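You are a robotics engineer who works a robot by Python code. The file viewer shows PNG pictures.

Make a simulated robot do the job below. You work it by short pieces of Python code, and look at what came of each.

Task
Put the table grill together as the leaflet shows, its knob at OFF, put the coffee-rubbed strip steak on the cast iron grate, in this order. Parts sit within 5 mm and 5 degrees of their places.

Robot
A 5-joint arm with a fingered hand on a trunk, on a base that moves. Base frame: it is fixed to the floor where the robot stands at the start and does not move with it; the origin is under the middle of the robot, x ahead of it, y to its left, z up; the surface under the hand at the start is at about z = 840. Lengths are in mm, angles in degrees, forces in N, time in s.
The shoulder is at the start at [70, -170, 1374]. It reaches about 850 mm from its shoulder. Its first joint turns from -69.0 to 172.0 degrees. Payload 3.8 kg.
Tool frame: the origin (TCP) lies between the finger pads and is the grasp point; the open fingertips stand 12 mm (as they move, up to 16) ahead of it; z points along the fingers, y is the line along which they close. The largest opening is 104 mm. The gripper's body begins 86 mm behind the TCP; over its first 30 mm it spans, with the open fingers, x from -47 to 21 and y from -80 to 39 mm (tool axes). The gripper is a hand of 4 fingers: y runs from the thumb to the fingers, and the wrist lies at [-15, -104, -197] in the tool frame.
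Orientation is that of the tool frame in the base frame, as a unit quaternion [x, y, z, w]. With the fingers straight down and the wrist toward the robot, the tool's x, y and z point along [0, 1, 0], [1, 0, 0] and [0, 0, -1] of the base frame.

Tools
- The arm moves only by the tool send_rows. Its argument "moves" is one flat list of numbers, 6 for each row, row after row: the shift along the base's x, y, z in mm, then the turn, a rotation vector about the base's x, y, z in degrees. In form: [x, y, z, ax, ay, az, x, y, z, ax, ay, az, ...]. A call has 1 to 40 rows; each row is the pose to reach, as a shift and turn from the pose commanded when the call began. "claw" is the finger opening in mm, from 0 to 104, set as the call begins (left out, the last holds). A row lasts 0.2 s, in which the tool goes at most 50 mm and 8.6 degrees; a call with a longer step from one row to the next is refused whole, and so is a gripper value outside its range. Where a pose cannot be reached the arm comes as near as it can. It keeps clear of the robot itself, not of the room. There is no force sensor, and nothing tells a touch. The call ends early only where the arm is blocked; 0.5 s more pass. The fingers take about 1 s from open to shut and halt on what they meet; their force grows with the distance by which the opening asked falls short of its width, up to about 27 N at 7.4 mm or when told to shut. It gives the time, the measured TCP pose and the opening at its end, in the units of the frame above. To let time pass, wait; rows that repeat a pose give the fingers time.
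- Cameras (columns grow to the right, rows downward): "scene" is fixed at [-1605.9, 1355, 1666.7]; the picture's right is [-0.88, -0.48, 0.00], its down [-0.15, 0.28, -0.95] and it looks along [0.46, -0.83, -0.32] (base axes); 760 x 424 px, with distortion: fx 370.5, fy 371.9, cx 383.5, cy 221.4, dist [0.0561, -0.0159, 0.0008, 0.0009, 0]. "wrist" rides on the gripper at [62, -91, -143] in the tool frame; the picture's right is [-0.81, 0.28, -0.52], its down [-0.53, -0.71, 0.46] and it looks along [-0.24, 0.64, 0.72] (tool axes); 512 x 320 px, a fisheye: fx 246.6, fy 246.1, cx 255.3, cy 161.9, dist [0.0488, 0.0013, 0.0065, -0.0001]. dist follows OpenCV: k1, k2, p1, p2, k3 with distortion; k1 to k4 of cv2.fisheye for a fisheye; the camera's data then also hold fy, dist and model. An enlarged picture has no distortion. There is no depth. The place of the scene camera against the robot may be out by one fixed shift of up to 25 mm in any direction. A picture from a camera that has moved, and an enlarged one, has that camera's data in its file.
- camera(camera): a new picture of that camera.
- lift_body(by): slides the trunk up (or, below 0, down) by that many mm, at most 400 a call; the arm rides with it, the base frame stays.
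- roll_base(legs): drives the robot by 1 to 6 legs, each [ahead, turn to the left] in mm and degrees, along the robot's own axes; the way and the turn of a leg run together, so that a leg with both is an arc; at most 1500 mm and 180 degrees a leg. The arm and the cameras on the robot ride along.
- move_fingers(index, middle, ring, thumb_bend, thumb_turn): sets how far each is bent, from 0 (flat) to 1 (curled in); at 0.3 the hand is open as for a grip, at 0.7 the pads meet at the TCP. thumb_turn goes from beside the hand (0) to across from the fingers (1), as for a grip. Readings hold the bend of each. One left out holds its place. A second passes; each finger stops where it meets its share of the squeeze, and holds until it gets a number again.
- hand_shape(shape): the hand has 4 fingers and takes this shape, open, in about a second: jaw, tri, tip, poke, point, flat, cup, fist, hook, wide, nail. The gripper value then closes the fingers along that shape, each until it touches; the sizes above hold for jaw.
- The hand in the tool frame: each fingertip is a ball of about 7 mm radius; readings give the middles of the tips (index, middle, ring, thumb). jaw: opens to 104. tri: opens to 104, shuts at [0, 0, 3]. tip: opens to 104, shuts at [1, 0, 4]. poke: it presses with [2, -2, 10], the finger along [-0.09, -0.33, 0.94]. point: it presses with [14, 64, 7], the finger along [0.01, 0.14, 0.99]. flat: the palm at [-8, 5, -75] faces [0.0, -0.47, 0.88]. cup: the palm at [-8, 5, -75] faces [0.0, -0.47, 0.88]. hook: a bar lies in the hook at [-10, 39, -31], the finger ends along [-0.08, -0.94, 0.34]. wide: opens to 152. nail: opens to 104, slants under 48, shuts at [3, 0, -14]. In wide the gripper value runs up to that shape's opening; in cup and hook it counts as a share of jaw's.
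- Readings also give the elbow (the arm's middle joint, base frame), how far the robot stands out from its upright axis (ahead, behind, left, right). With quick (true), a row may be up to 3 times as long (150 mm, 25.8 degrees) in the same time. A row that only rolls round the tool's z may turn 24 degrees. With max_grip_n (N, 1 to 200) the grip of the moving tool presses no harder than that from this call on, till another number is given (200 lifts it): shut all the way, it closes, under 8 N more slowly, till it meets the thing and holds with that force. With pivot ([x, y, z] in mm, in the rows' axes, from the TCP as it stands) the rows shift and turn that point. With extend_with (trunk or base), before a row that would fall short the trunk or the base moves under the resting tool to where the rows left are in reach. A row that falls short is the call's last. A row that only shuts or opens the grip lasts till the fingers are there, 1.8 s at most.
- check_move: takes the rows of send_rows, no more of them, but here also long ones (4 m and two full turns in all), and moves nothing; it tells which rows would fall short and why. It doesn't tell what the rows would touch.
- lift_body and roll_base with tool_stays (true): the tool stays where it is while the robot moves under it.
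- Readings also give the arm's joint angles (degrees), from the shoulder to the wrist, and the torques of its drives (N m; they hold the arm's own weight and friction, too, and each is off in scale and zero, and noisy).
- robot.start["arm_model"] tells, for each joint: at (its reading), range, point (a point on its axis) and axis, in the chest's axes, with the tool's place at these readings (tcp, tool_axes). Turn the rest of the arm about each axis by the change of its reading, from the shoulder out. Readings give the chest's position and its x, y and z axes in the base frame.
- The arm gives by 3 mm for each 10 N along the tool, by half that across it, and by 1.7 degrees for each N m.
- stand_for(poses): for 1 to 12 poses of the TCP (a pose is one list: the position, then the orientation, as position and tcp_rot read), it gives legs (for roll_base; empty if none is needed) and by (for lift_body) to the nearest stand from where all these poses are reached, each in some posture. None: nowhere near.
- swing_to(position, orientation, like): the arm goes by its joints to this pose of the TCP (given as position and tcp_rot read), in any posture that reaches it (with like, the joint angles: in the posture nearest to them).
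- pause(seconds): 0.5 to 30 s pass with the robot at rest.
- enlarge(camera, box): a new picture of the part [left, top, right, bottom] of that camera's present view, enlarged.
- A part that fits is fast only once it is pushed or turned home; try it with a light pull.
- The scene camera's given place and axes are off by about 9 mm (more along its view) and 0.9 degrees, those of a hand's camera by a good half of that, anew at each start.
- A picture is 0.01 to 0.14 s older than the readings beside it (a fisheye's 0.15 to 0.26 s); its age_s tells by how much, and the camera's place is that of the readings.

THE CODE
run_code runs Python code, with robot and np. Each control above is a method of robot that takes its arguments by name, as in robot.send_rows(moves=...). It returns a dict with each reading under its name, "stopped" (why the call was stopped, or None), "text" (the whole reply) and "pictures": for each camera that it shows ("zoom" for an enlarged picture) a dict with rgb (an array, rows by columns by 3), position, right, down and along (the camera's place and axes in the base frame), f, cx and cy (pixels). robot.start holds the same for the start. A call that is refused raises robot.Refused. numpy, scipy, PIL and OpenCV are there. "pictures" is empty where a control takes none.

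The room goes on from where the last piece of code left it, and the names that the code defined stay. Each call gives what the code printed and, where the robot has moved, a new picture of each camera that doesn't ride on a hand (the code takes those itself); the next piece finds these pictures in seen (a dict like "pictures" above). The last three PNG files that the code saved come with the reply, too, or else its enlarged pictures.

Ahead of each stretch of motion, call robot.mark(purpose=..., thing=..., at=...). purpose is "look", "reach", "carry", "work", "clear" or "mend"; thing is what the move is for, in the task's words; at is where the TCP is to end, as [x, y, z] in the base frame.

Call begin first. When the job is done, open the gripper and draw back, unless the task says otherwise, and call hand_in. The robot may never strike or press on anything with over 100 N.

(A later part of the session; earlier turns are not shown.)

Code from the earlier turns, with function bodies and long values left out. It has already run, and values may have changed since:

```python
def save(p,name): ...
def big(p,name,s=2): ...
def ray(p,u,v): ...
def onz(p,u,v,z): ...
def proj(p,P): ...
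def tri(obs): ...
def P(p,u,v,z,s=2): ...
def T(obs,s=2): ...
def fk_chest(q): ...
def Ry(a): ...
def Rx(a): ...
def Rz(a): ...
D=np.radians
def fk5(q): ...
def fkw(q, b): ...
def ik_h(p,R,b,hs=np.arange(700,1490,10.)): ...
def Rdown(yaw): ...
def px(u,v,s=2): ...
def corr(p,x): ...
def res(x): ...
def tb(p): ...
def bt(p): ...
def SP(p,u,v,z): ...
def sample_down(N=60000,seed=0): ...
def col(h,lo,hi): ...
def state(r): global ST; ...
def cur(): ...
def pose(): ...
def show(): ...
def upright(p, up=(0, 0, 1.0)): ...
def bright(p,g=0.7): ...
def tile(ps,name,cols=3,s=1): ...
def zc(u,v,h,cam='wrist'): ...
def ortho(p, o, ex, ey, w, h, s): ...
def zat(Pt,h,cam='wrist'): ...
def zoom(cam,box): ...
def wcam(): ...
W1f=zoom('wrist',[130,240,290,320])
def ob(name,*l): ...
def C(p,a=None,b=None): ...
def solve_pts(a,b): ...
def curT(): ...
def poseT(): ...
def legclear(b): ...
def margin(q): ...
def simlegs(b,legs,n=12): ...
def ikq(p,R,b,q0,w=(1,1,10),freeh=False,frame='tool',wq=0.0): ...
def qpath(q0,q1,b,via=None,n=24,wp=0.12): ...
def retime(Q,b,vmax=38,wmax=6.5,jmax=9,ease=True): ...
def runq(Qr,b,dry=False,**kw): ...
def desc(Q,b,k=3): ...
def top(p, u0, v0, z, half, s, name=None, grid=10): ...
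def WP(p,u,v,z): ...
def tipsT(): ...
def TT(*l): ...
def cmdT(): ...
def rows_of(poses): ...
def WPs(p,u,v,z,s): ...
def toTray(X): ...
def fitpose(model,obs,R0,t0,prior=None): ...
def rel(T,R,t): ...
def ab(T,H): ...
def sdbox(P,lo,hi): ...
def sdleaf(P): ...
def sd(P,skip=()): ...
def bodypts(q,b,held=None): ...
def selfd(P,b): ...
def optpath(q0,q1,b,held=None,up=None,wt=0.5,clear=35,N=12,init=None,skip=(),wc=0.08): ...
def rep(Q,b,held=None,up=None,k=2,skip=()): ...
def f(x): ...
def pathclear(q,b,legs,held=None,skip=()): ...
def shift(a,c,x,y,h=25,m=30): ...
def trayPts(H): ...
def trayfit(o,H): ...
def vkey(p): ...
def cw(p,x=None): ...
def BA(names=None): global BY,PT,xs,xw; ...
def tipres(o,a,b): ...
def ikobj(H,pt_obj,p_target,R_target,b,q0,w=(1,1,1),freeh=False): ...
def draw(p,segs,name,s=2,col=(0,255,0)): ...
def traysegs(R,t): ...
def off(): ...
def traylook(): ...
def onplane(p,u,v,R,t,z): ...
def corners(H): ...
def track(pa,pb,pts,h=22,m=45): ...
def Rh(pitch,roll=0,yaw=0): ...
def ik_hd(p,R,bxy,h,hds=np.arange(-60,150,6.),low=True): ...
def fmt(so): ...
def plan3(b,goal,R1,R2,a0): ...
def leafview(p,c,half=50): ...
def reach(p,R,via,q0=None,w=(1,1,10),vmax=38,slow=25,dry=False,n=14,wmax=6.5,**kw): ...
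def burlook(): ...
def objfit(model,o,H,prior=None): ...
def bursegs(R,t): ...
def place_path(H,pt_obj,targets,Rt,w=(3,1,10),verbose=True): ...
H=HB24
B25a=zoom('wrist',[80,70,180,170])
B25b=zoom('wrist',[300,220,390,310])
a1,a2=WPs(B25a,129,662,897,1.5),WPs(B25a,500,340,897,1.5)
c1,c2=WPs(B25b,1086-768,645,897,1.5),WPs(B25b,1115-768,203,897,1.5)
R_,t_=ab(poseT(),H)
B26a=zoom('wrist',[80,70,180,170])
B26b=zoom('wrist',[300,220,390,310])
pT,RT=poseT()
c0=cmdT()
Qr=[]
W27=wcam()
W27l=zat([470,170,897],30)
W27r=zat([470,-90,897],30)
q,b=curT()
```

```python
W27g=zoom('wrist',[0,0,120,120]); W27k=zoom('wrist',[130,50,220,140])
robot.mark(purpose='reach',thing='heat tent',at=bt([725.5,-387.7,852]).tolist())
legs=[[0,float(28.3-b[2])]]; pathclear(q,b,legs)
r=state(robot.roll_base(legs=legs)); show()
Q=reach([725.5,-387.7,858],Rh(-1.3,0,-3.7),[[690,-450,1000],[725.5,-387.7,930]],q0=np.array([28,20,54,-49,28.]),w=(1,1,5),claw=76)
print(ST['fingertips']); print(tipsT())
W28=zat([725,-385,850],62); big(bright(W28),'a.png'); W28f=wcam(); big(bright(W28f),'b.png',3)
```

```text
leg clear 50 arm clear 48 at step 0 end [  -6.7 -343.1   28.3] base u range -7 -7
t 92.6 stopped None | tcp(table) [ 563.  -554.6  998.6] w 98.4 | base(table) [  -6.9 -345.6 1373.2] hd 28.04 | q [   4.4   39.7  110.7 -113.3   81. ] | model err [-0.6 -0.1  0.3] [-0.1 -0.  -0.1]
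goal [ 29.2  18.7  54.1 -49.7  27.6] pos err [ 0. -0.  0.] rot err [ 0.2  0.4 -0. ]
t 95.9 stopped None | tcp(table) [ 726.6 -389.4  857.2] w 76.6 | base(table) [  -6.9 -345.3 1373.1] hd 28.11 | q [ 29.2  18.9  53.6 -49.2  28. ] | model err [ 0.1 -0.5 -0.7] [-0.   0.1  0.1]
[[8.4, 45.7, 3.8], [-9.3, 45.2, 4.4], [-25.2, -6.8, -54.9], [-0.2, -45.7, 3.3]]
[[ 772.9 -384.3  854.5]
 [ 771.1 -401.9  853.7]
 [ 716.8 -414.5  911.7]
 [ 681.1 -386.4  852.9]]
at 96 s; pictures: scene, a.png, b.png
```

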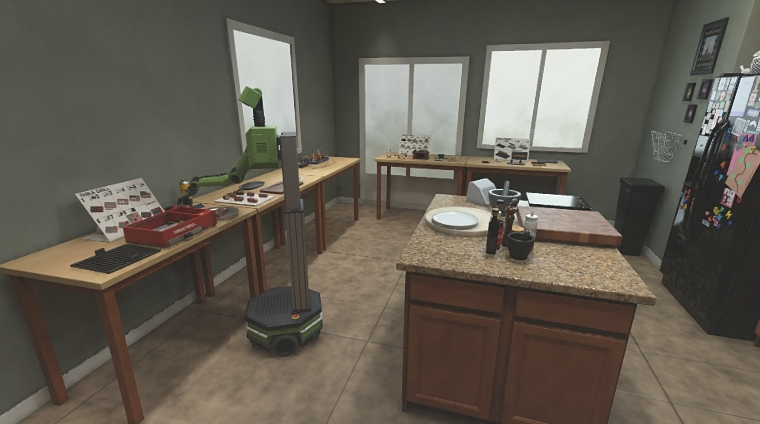

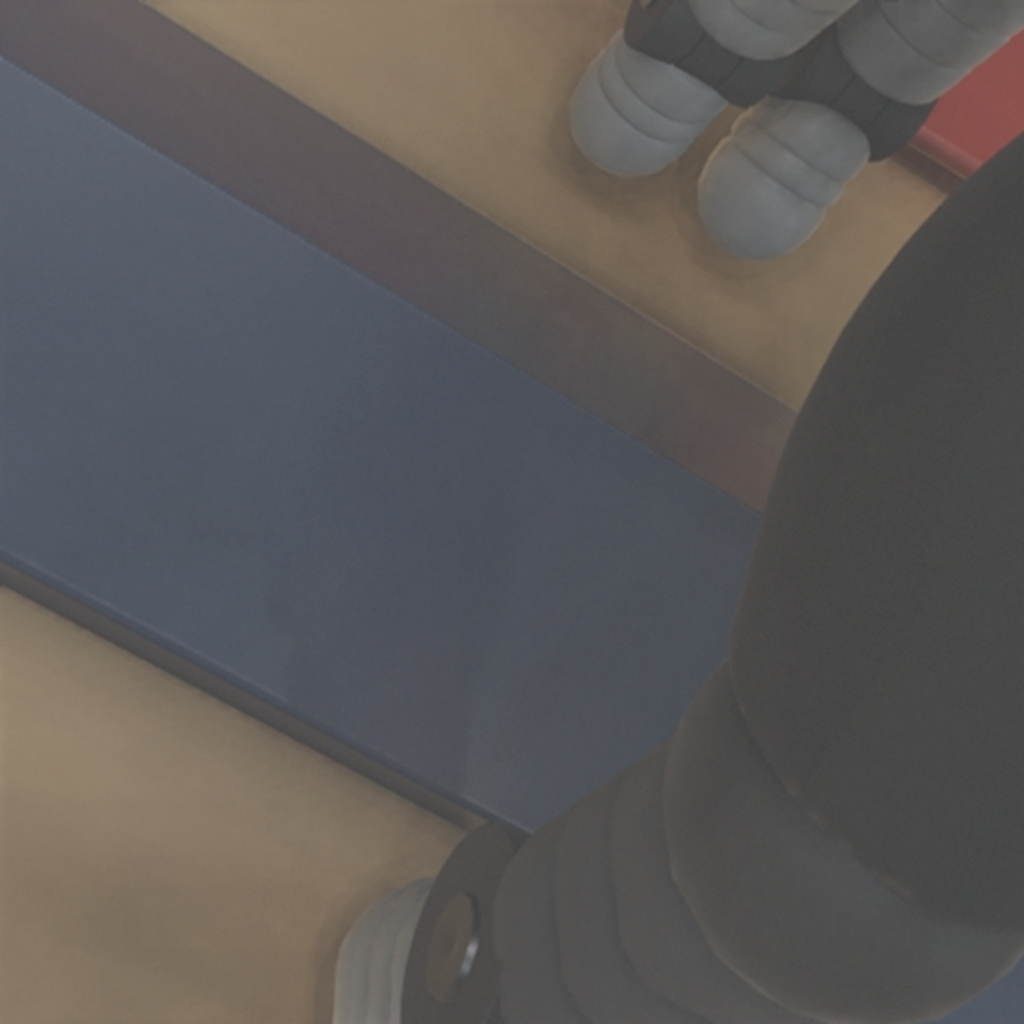

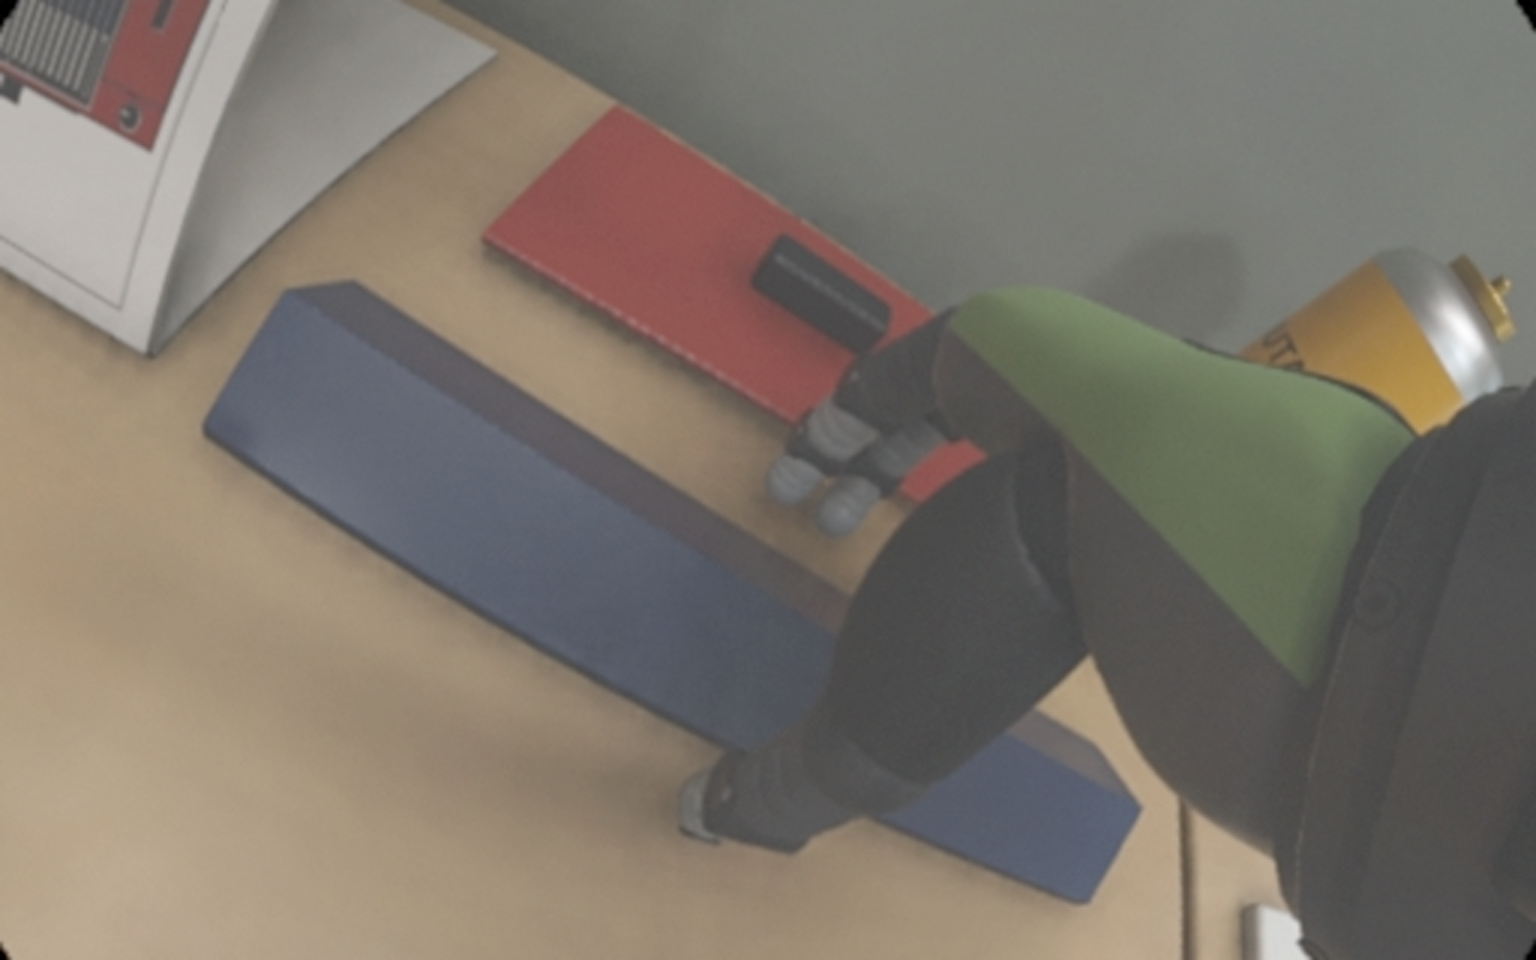

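```python
W28c=zoom('wrist',[150,20,320,150]); W28k=zoom('wrist',[420,70,512,160])
q,b=curT(); c0=cmdT(); print(c0)
Qr=[ikq(c0+[-0.5,0.3,dz],Rh(-0.8,0,-3.7),b,q,w=(1,1,5))[0] for dz in (-4,-6.5)]
runq(Qr,b); print(cmdT(),ST['fingertips'],ST['joint torques']); print(tipsT())
r=state(robot.send_rows(moves=[0]*6,claw=53)); show(); print(ST['fingertips']); print(tipsT())
def tentlook(): return zoom('wrist',[45,70,145,170]),zoom('wrist',[310,220,410,320])
T29a,T29b=tentlook(); T29=poseT(); T29c=zat([725,-385,850],62)
tile([bright(T29a),bright(T29b)],'a.png',2,1.5); big(bright(T29c),'b.png')
```

```text
[ 725.6 -387.8  857.2]
t 96.6 stopped None | tcp(table) [ 725.4 -388.2  853.1] w 77.0 | base(table) [  -7.4 -345.5 1373.2] hd 28.11 | q [ 30.   18.6  51.6 -48.2  27.2] | model err [ 1.3  0.1 -1. ] [-0.1 -0.1 -0. ]
[ 725.3 -387.3  850.8] [[8.4, 45.7, 3.8], [-9.3, 45.2, 4.4], [-25.2, -6.8, -54.9], [-0.2, -45.7, 3.3]] [14.75, 3.0, -1.36, 4.26, 0.06, 0.53, 0.1]
[[ 771.5 -382.6  850. ]
 [ 770.  -400.2  849.2]
 [ 716.3 -413.2  907.8]
 [ 679.8 -385.6  849.2]]
t 97.9 stopped None | tcp(table) [ 726.3 -386.8  855.5] w 44.6 | base(table) [  -8.8 -344.4 1373.2] hd 28.12 | q [ 30.1  18.6  52.1 -48.7  27.3] | model err [-0.1  0.8 -0. ] [ 0. -0.  0.]
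[[7.8, 29.5, 4.3], [-7.8, 29.7, 4.6], [-25.4, -7.1, -62.4], [0.2, -28.9, 2.6]]
[[ 756.3 -380.8  851.7]
 [ 755.5 -396.4  851.3]
 [ 716.6 -412.   917.6]
 [ 697.5 -384.8  852.4]]
at 98 s; pictures: scene, a.png, b.png
```

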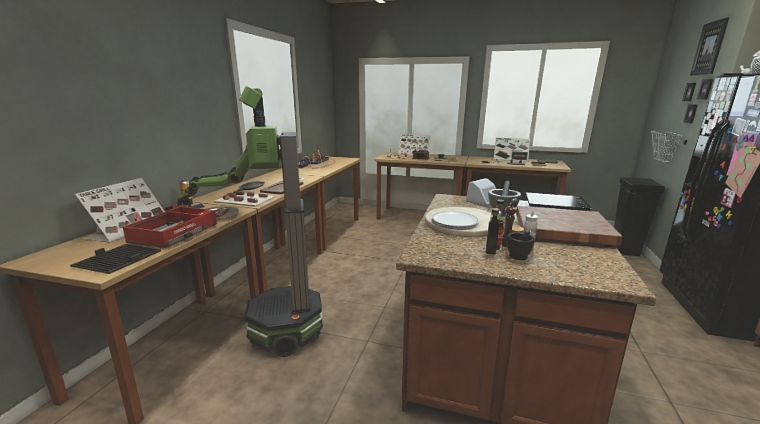

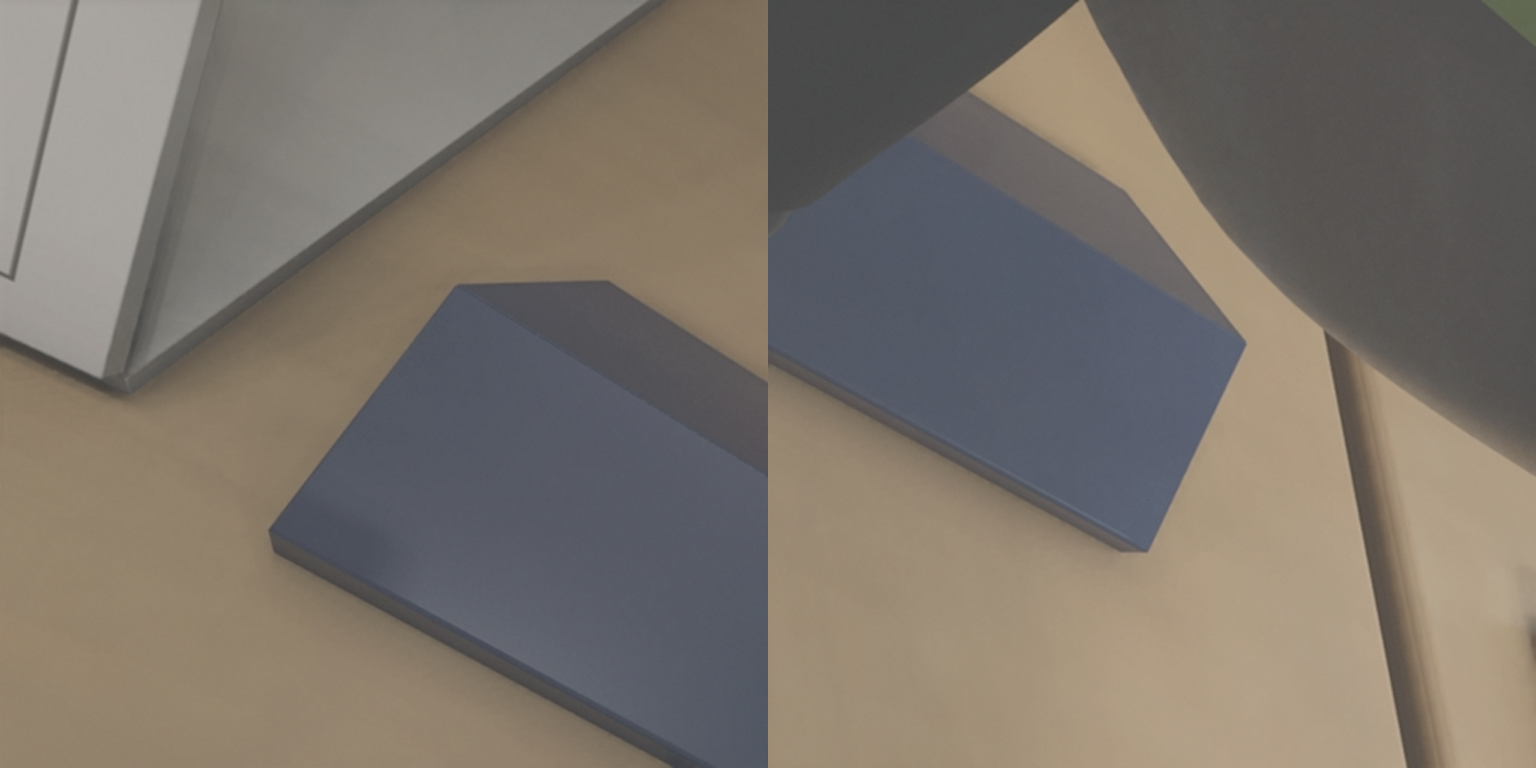

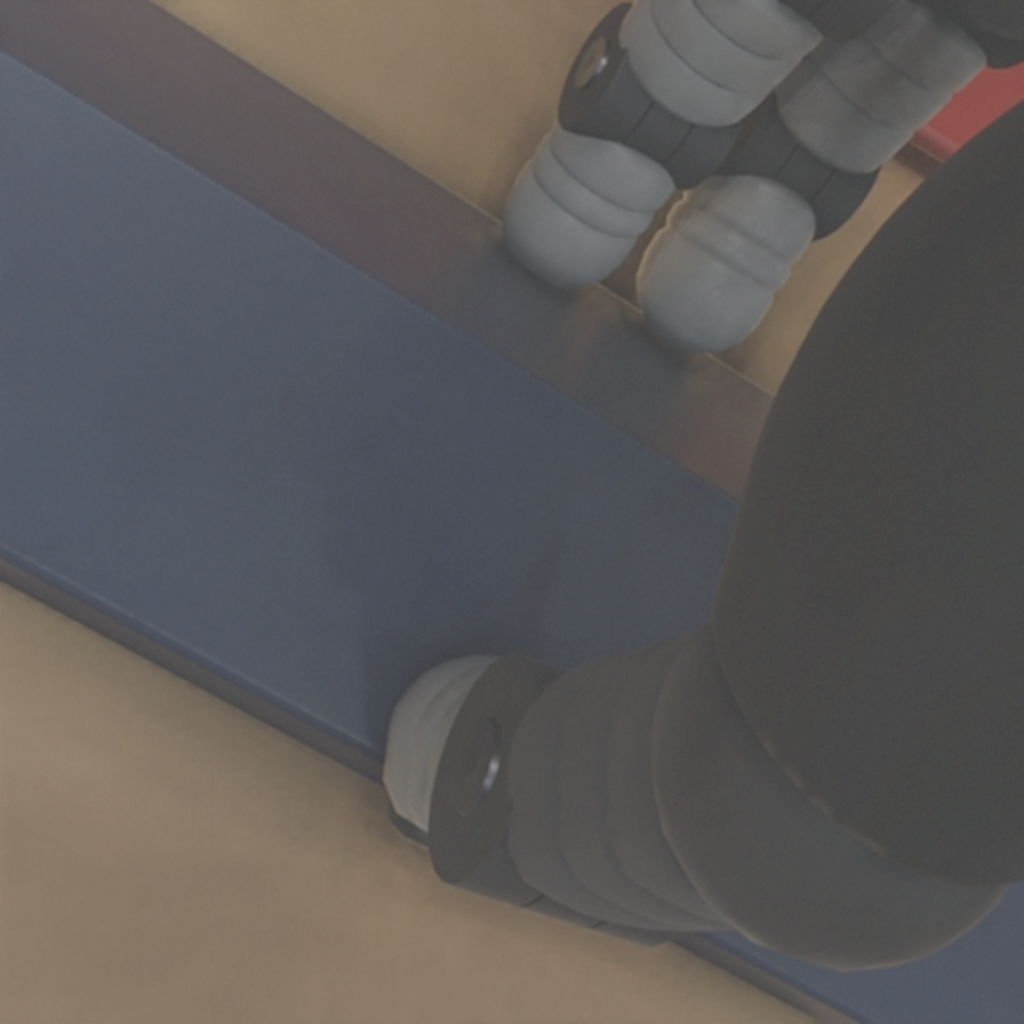

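```python
robot.mark(purpose='mend',thing='heat tent',at=bt([725.5,-387.7,852]).tolist())
r=state(robot.send_rows(moves=[0]*6,claw=66,max_grip_n=6)); show(); print(tipsT()[[0,1,3]])
r=state(robot.send_rows(moves=[0]*6,claw=0,max_grip_n=6)); show(); print(ST['fingertips']); print(tipsT()[[0,1,3]])
T30a,T30b=tentlook(); T30=poseT(); T30c=zat([725,-385,850],62)
tile([bright(T30a),bright(T30b)],'a.png',2,1.5); big(bright(T30c),'b.png')
```

```text
t 99.4 stopped None | tcp(table) [ 725.4 -388.4  851.8] w 67.8 | base(table) [  -7.2 -343.5 1372.8] hd 28.11 | q [ 29.9  18.6  51.8 -48.5  27.2] | model err [ 0.1  1.8 -0.3] [-0.   0.1 -0. ]
[[ 765.1 -382.1  847.9]
 [ 764.  -398.7  848.1]
 [ 682.3 -386.5  848.2]]
t 100.4 stopped None | tcp(table) [ 725.5 -387.9  853.4] w 51.5 | base(table) [  -7.2 -343.5 1372.7] hd 28.11 | q [ 29.9  18.6  51.8 -48.6  27.2] | model err [-0.1  1.  -2.1] [-0.1  0.2 -0.1]
[[9.2, 33.9, 4.1], [-7.8, 32.9, 2.7], [-25.3, -6.3, -63.2], [0.1, -33.0, 2.6]]
[[ 760.  -380.7  849.8]
 [ 757.9 -397.6  851.1]
 [ 692.7 -385.7  850.4]]
at 100 s; pictures: scene, a.png, b.png
```

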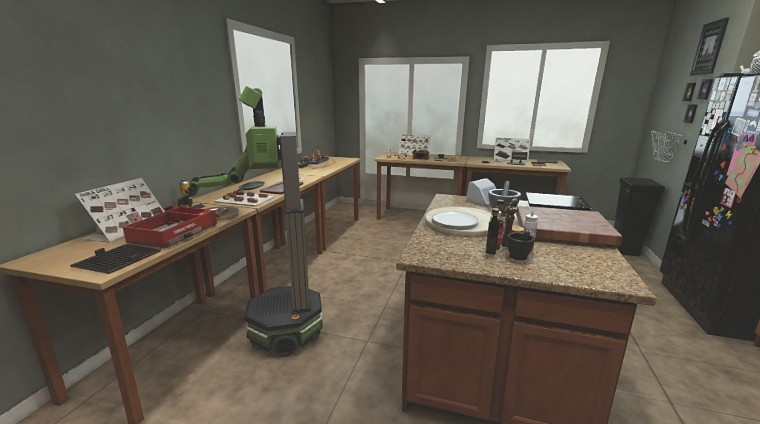

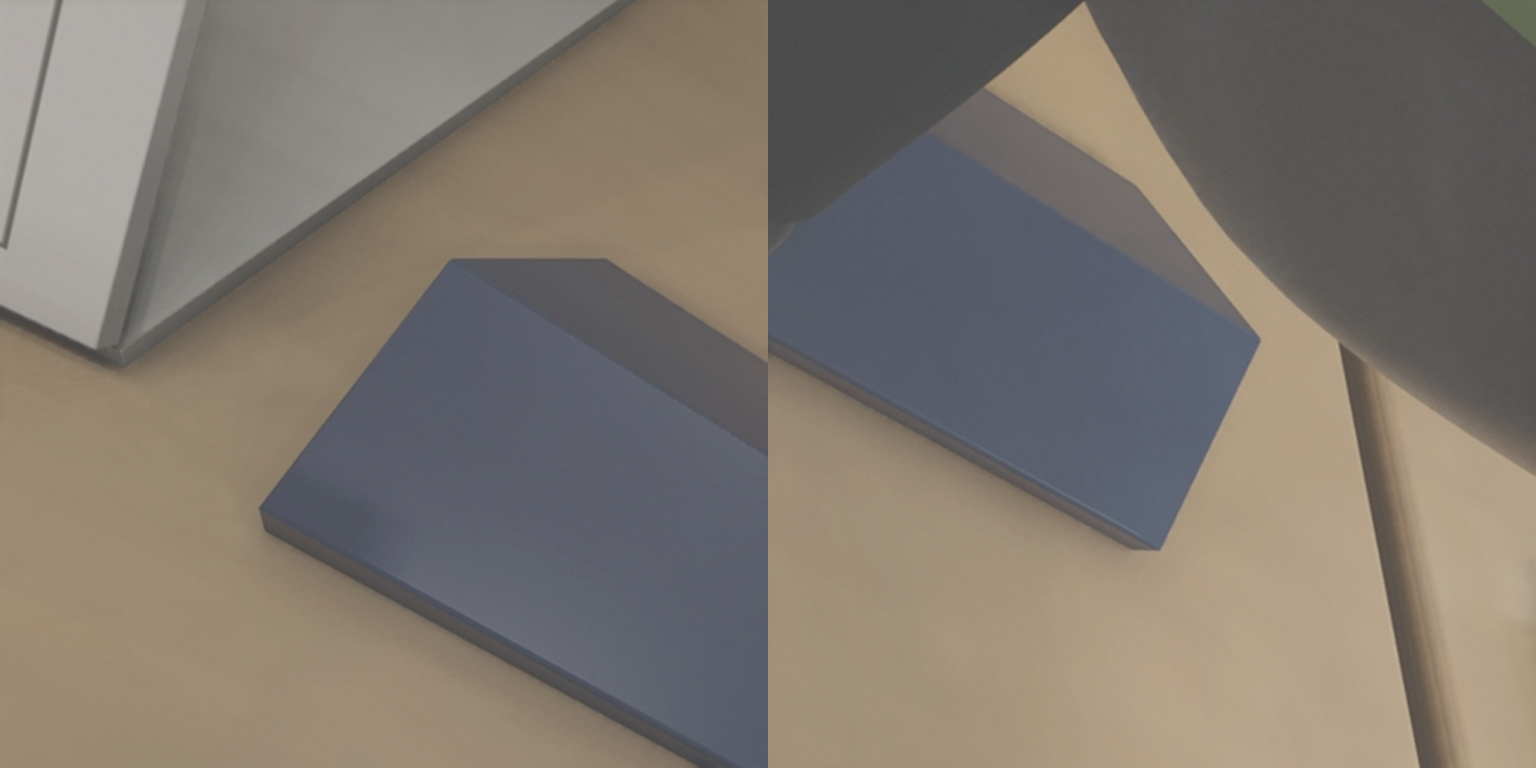

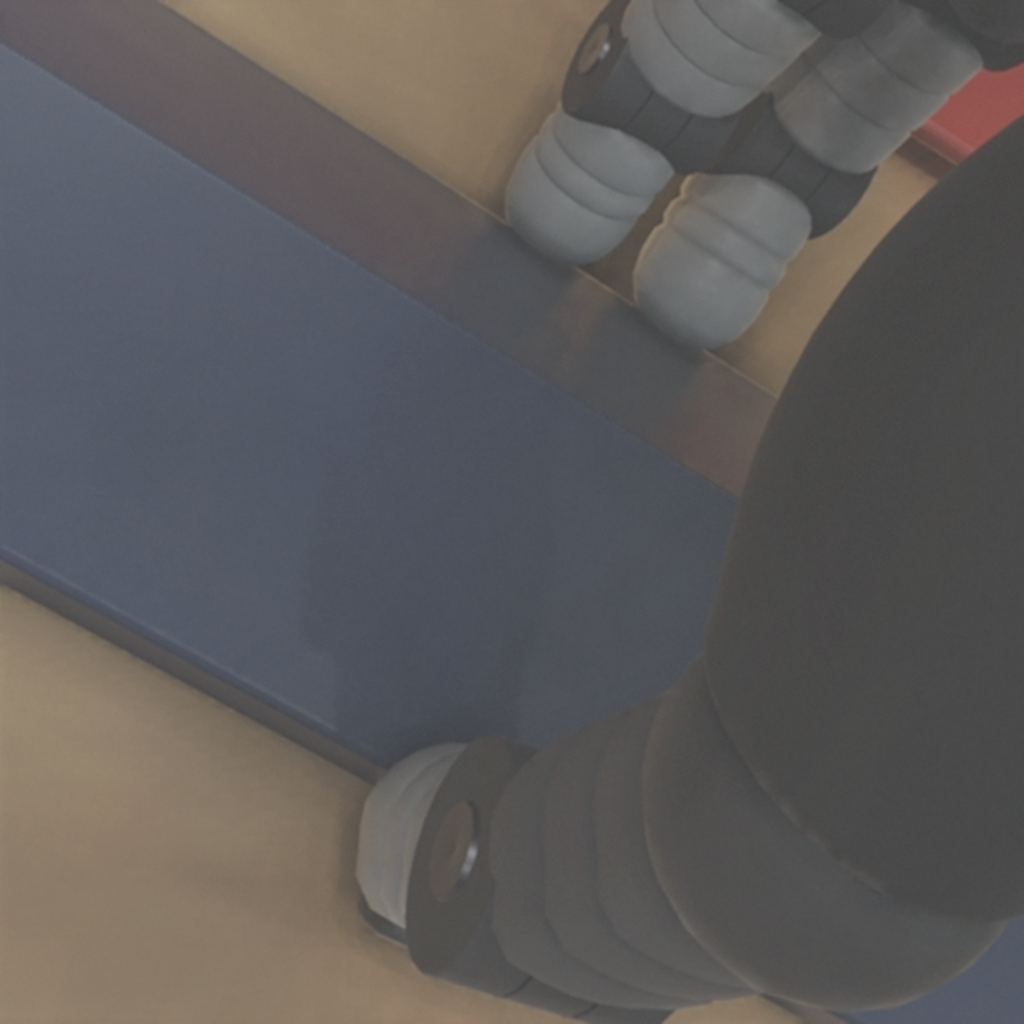

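```python
robot.mark(purpose='carry',thing='heat tent',at=bt([470,40,907]).tolist())
q,b=curT(); c0=cmdT()
Qr=[ikq(c0+[0,0,dz],Rh(-0.8,0,-3.7),b,q,w=(1,1,5))[0] for dz in (4,10,17,22)]
runq(Qr,b); print(ST['fingertips'])
T31a,T31b=tentlook(); T31c=zoom('wrist',[200,130,324,254]); 
tile([bright(T31a),bright(T31b)],'a.png',2,1.5); big(bright(T31c),'b.png')
```

```text
t 101.7 stopped None | tcp(table) [ 725.2 -388.   872. ] w 28.4 | base(table) [  -7.  -345.5 1372.8] hd 28.11 | q [ 28.9  19.1  57.6 -53.5  27.3] | model err [ 0.1 -0.3  0.1] [ 0.1  0.1 -0. ]
[[7.9, 20.9, 4.4], [-8.8, 21.4, 4.2], [-25.0, -6.6, -56.1], [-0.6, -22.0, 2.9]]
at 102 s; pictures: scene, a.png, b.png
```

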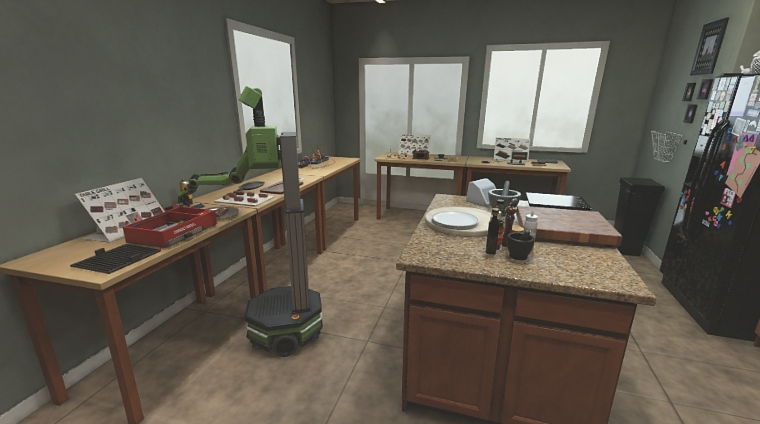

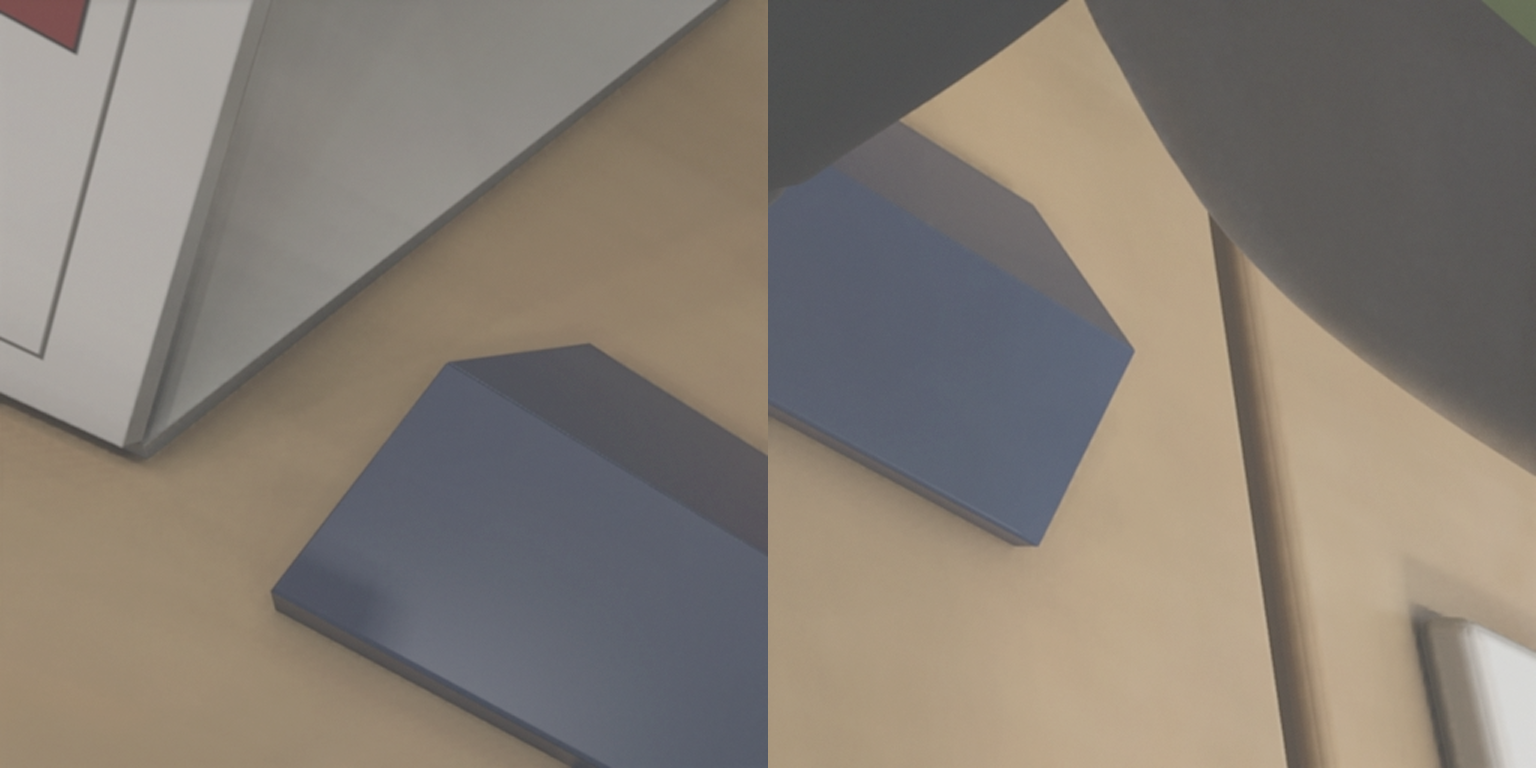

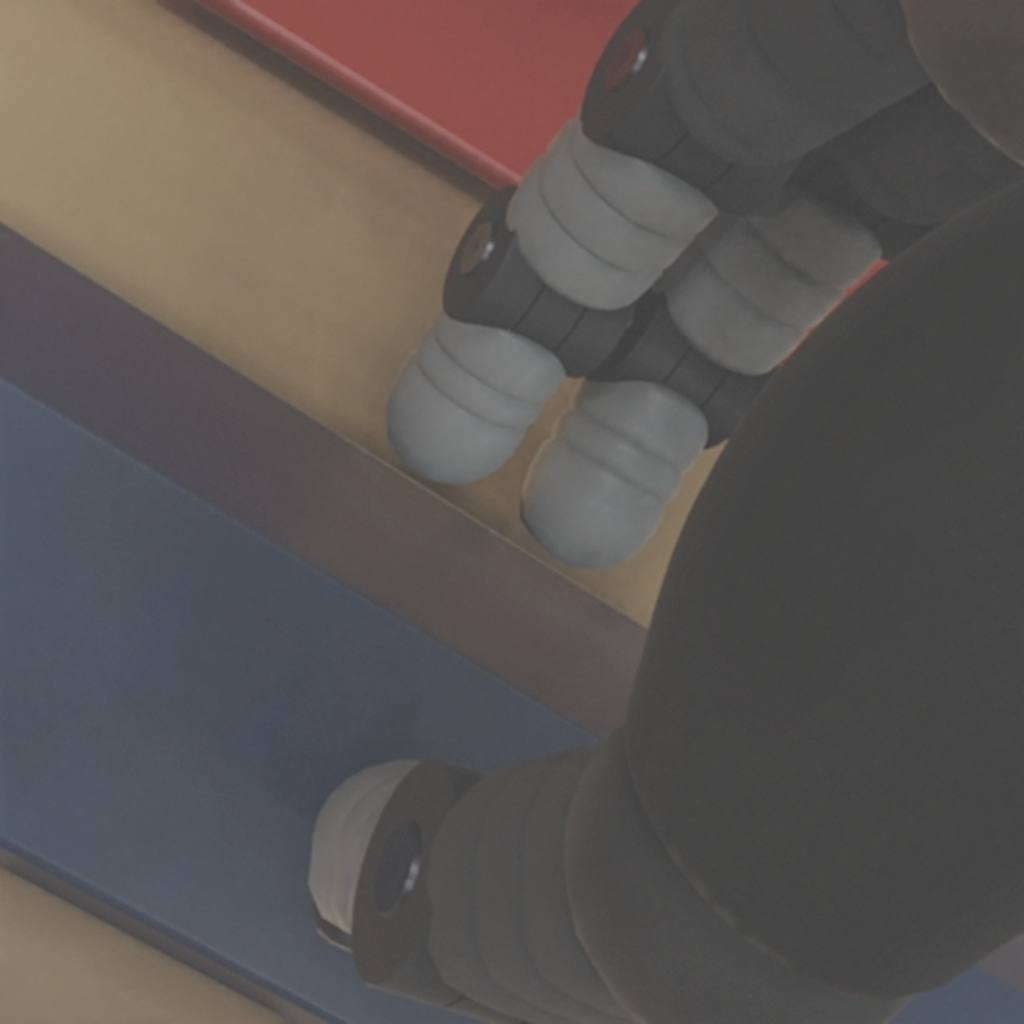

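```python
robot.mark(purpose='mend',thing='heat tent',at=bt([725.5,-387.7,850]).tolist())
r=state(robot.hand_shape(shape='nail')); print(r['width'],r['fingertips'],r['bend'])
r=state(robot.send_rows(moves=[0]*6,claw=62,max_grip_n=6)); print(r['width'],r['fingertips'],r['bend'])
Z=zat([725,-388,885],16,'scene'); big(bright(Z),'a.png'); T32c=zoom('wrist',[200,130,330,290]); big(bright(T32c),'b.png')
```

```text
93.0 [[1.7, 58.2, 2.4], [-9.0, -3.1, -46.0], [-25.0, -6.6, -56.1], [-0.7, -57.0, 2.0]] [0.31, 0.92, 0.95, 0.33, 1.0]
64.5 [[0.6, 35.7, -0.4], [-9.0, -4.1, -47.8], [-25.0, -6.6, -56.1], [0.0, -36.4, -2.0]] [0.5, 0.93, 0.95, 0.42, 1.0]
at 104 s; pictures: scene, a.png, b.png
```

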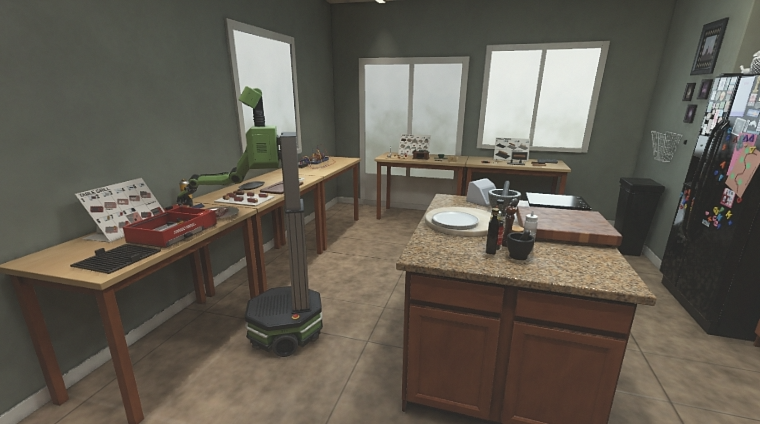

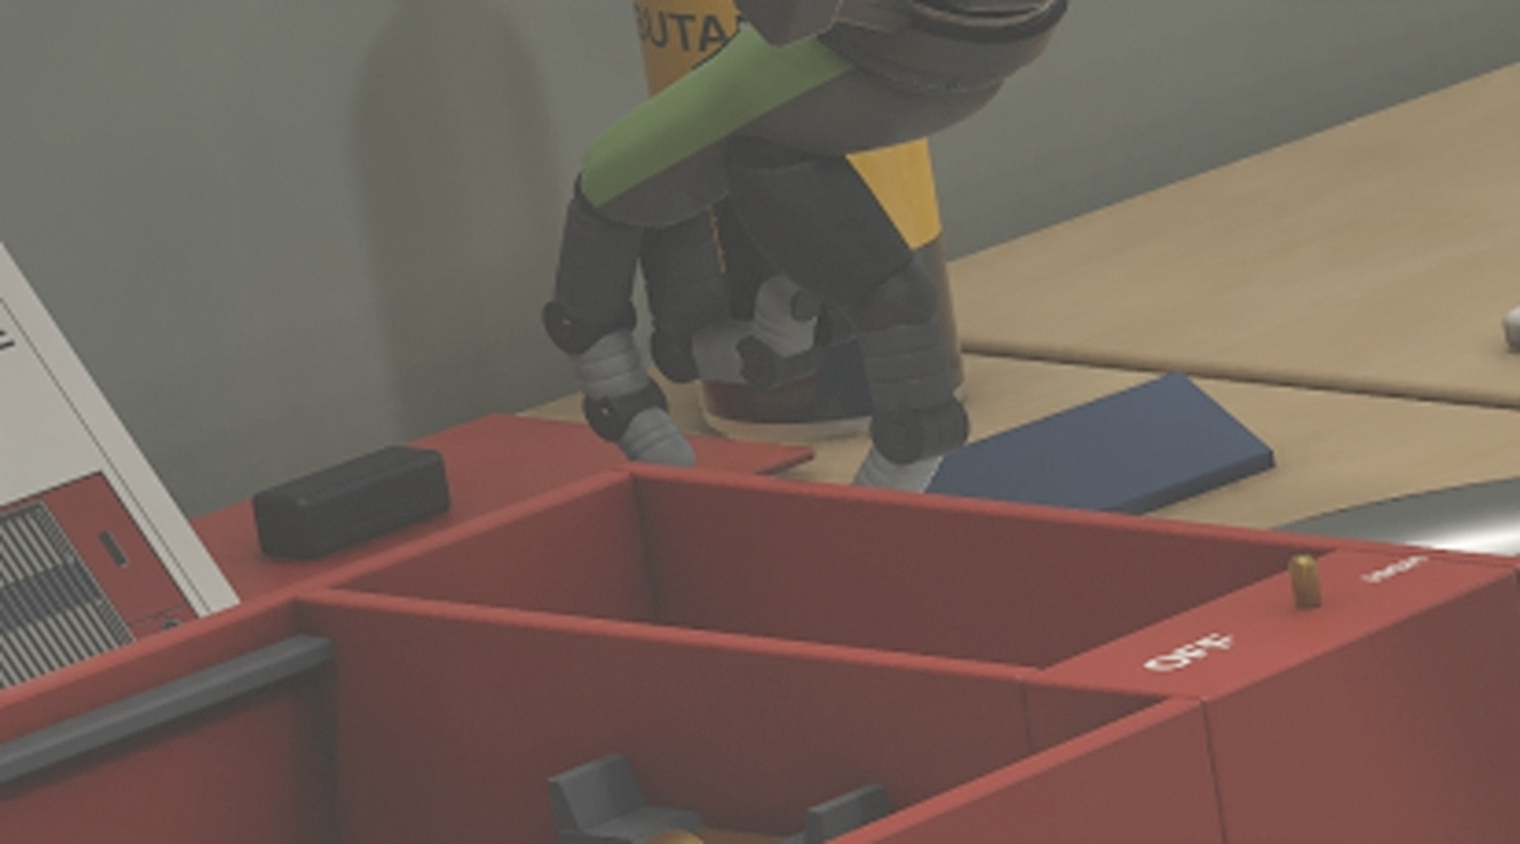

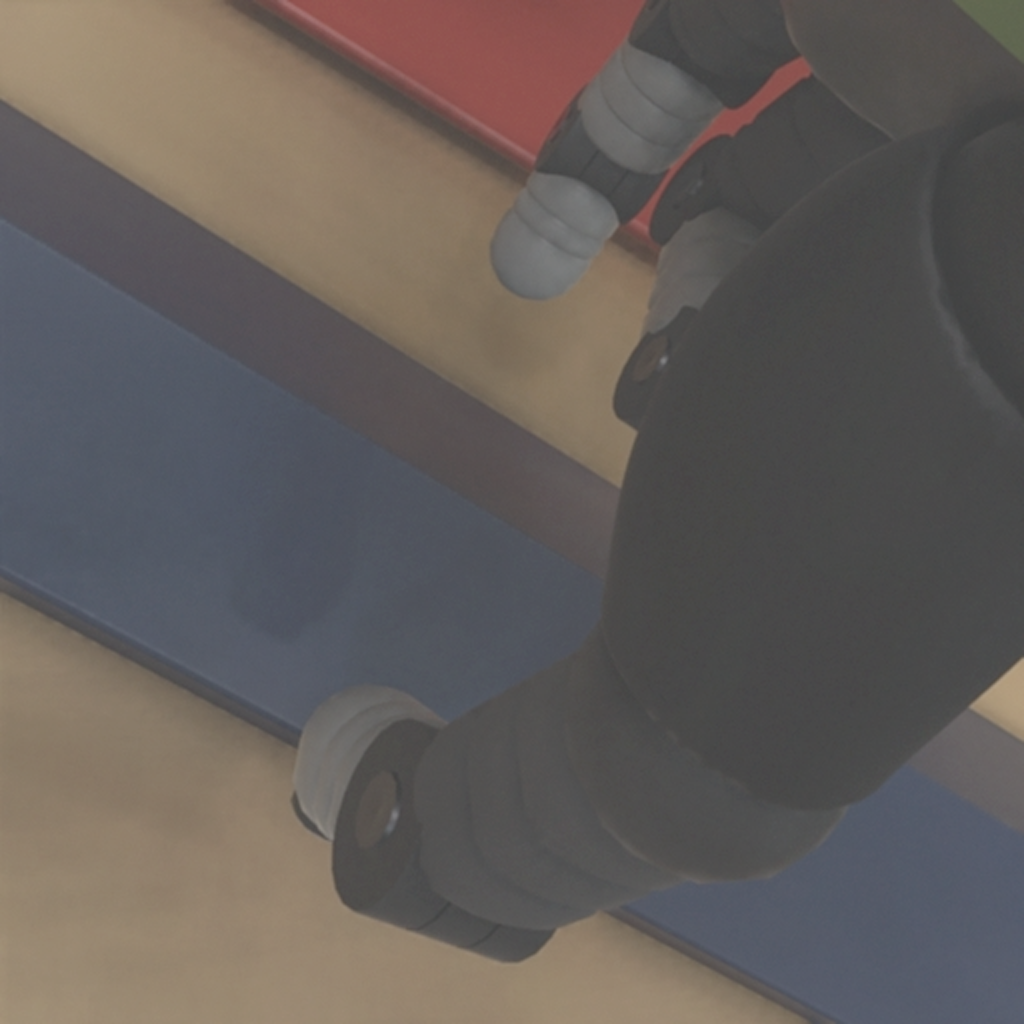

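```python
def toolpt(p,u,v,x=0.0):
    o,d=ray(C(p),*px(u,v)); tp,R=p['tool']; o=R.T@(o-tp); d=R.T@d; return o+d*(x-o[0])/d[0]
print('open thumb nail',toolpt(W1f,668,577,0.6),'ends',toolpt(W1f,622,570,0.6),toolpt(W1f,714,585,0.6),'distal joint',toolpt(W1f,720,390,9))
r=state(robot.send_rows(moves=[0]*6,claw=55,max_grip_n=6)); print(r['width'],r['fingertips'],r['bend'])
Z=zat([725,-388,885],16,'scene'); big(bright(Z),'a.png'); T33c=zoom('wrist',[205,215,275,285]); big(bright(T33c,.55),'b.png')
```

```text
open thumb nail [  0.6 -66.5   2.4] ends [  0.6 -65.7  14.8] [  0.6 -67.3  -8.5] distal joint [  9.  -52.8 -14.6]
56.9 [[0.1, 31.3, -7.3], [-9.0, -4.1, -47.8], [-25.0, -6.6, -56.1], [0.2, -33.4, -8.3]] [0.55, 0.94, 0.96, 0.37, 1.0]
at 106 s; pictures: scene, a.png, b.png
```

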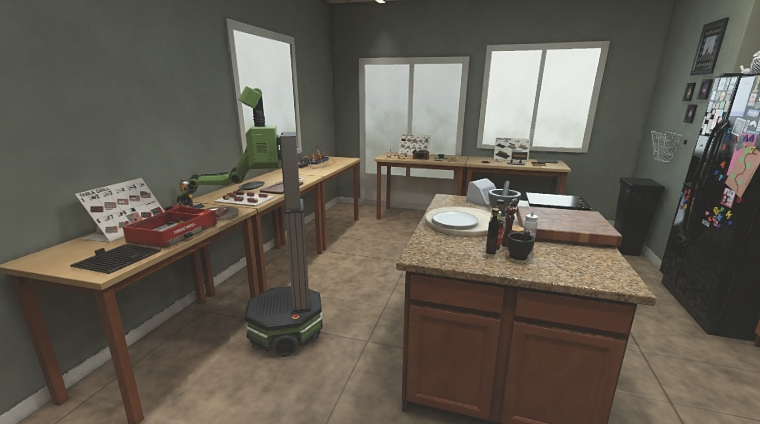

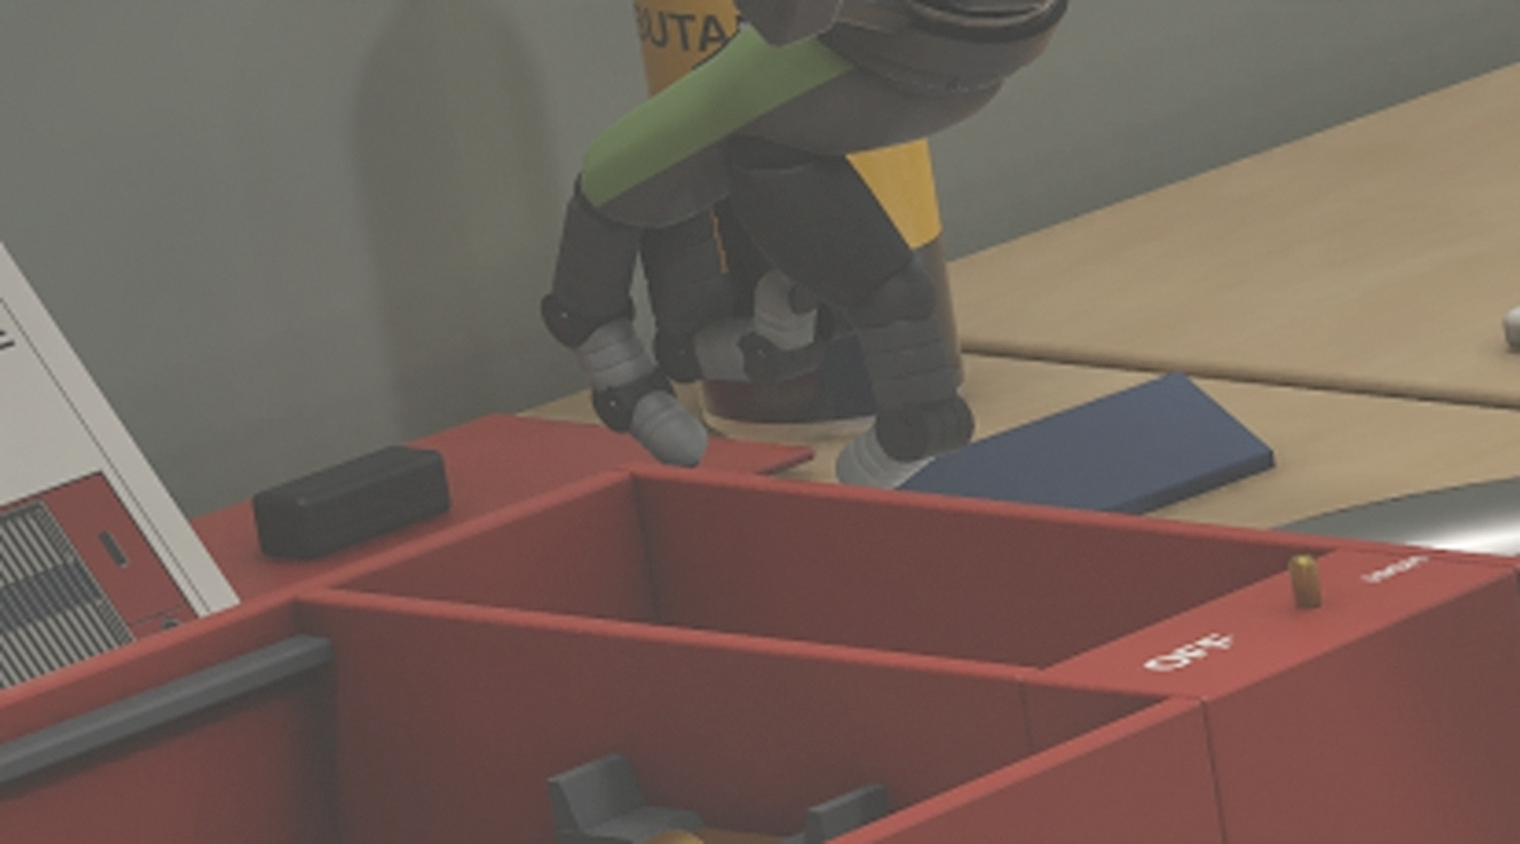

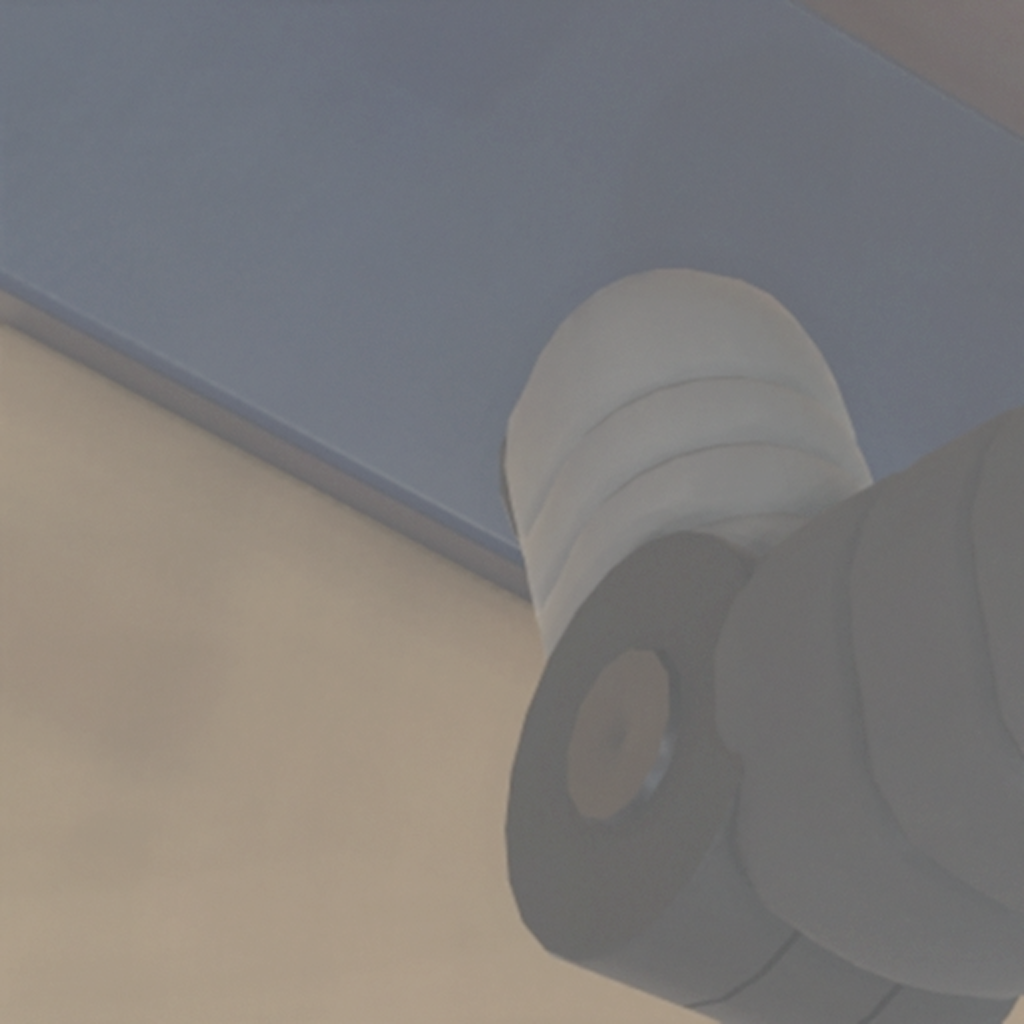

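```python
def tentpose(a,b_,pl,pr):
    nl=WPs(a,*pl[0],846.3,1.5); rl=WPs(a,*pl[1],865.7,1.5); fl=WPs(a,*pl[2],846.3,1.5)
    nr=WPs(b_,*pr[0],846.3,1.5); rr=WPs(b_,*pr[1],865.7,1.5); fr=WPs(b_,*pr[2],846.3,1.5)
    print(nl,rl,fl,nr,rr,fr); cl=(nl+fl)/2; cr=(nr+fr)/2
    return np.r_[((cl+cr)/2)[:2],841.8],np.degrees(np.arctan2(-(cl-cr)[0],(cl-cr)[1]))
ct,yt=tentpose(T31a,T31b,[(272,592),(448,363),(588,344)],[(1038-768,546),(1134-768,351),(1035-768,206)]); print(ct,yt)
q,b=curT()
Qr=[ikq(np.r_[ct[:2]+[0.7,0],z],Rh(-0.6,0,yt),b,q,w=(1,1,5))[0] for z in (868,862,856,850,846,843,841.5)]
runq(Qr,b,claw=60,max_grip_n=5); print(cmdT(),ST['fingertips'],ST['joint torques']); print(tipsT()[[0,3]])
T34c=zoom('wrist',[200,130,330,290]); big(bright(T34c),'a.png')
```

```text
[ 703.9 -249.8  846.3] [ 732.7 -251.4  865.7] [ 761.  -253.3  846.3] [ 686.9 -523.8  846.3] [ 715.8 -526.1  865.7] [ 744.5 -528.1  846.3]
[ 724.1 -388.8  841.8] -3.502818037757927
t 107.1 stopped None | tcp(table) [ 723.9 -388.8  844.5] w 59.9 | base(table) [  -7.3 -345.5 1372.9] hd 28.11 | q [ 30.1  18.4  49.8 -46.9  27.1] | model err [ 0.1 -0.5 -1.6] [-0.2  0.  -0. ]
[ 724.7 -389.   841.4] [[-0.3, 37.4, -5.6], [-8.8, -4.6, -46.9], [-25.0, -7.1, -55.0], [0.3, -37.3, -7.1]] [15.05, 3.63, -1.43, 4.36, 0.08, 0.85, 0.05]
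[[ 761.2 -391.4  850.4]
 [ 686.6 -386.3  851.3]]
at 107 s; pictures: scene, a.png
```

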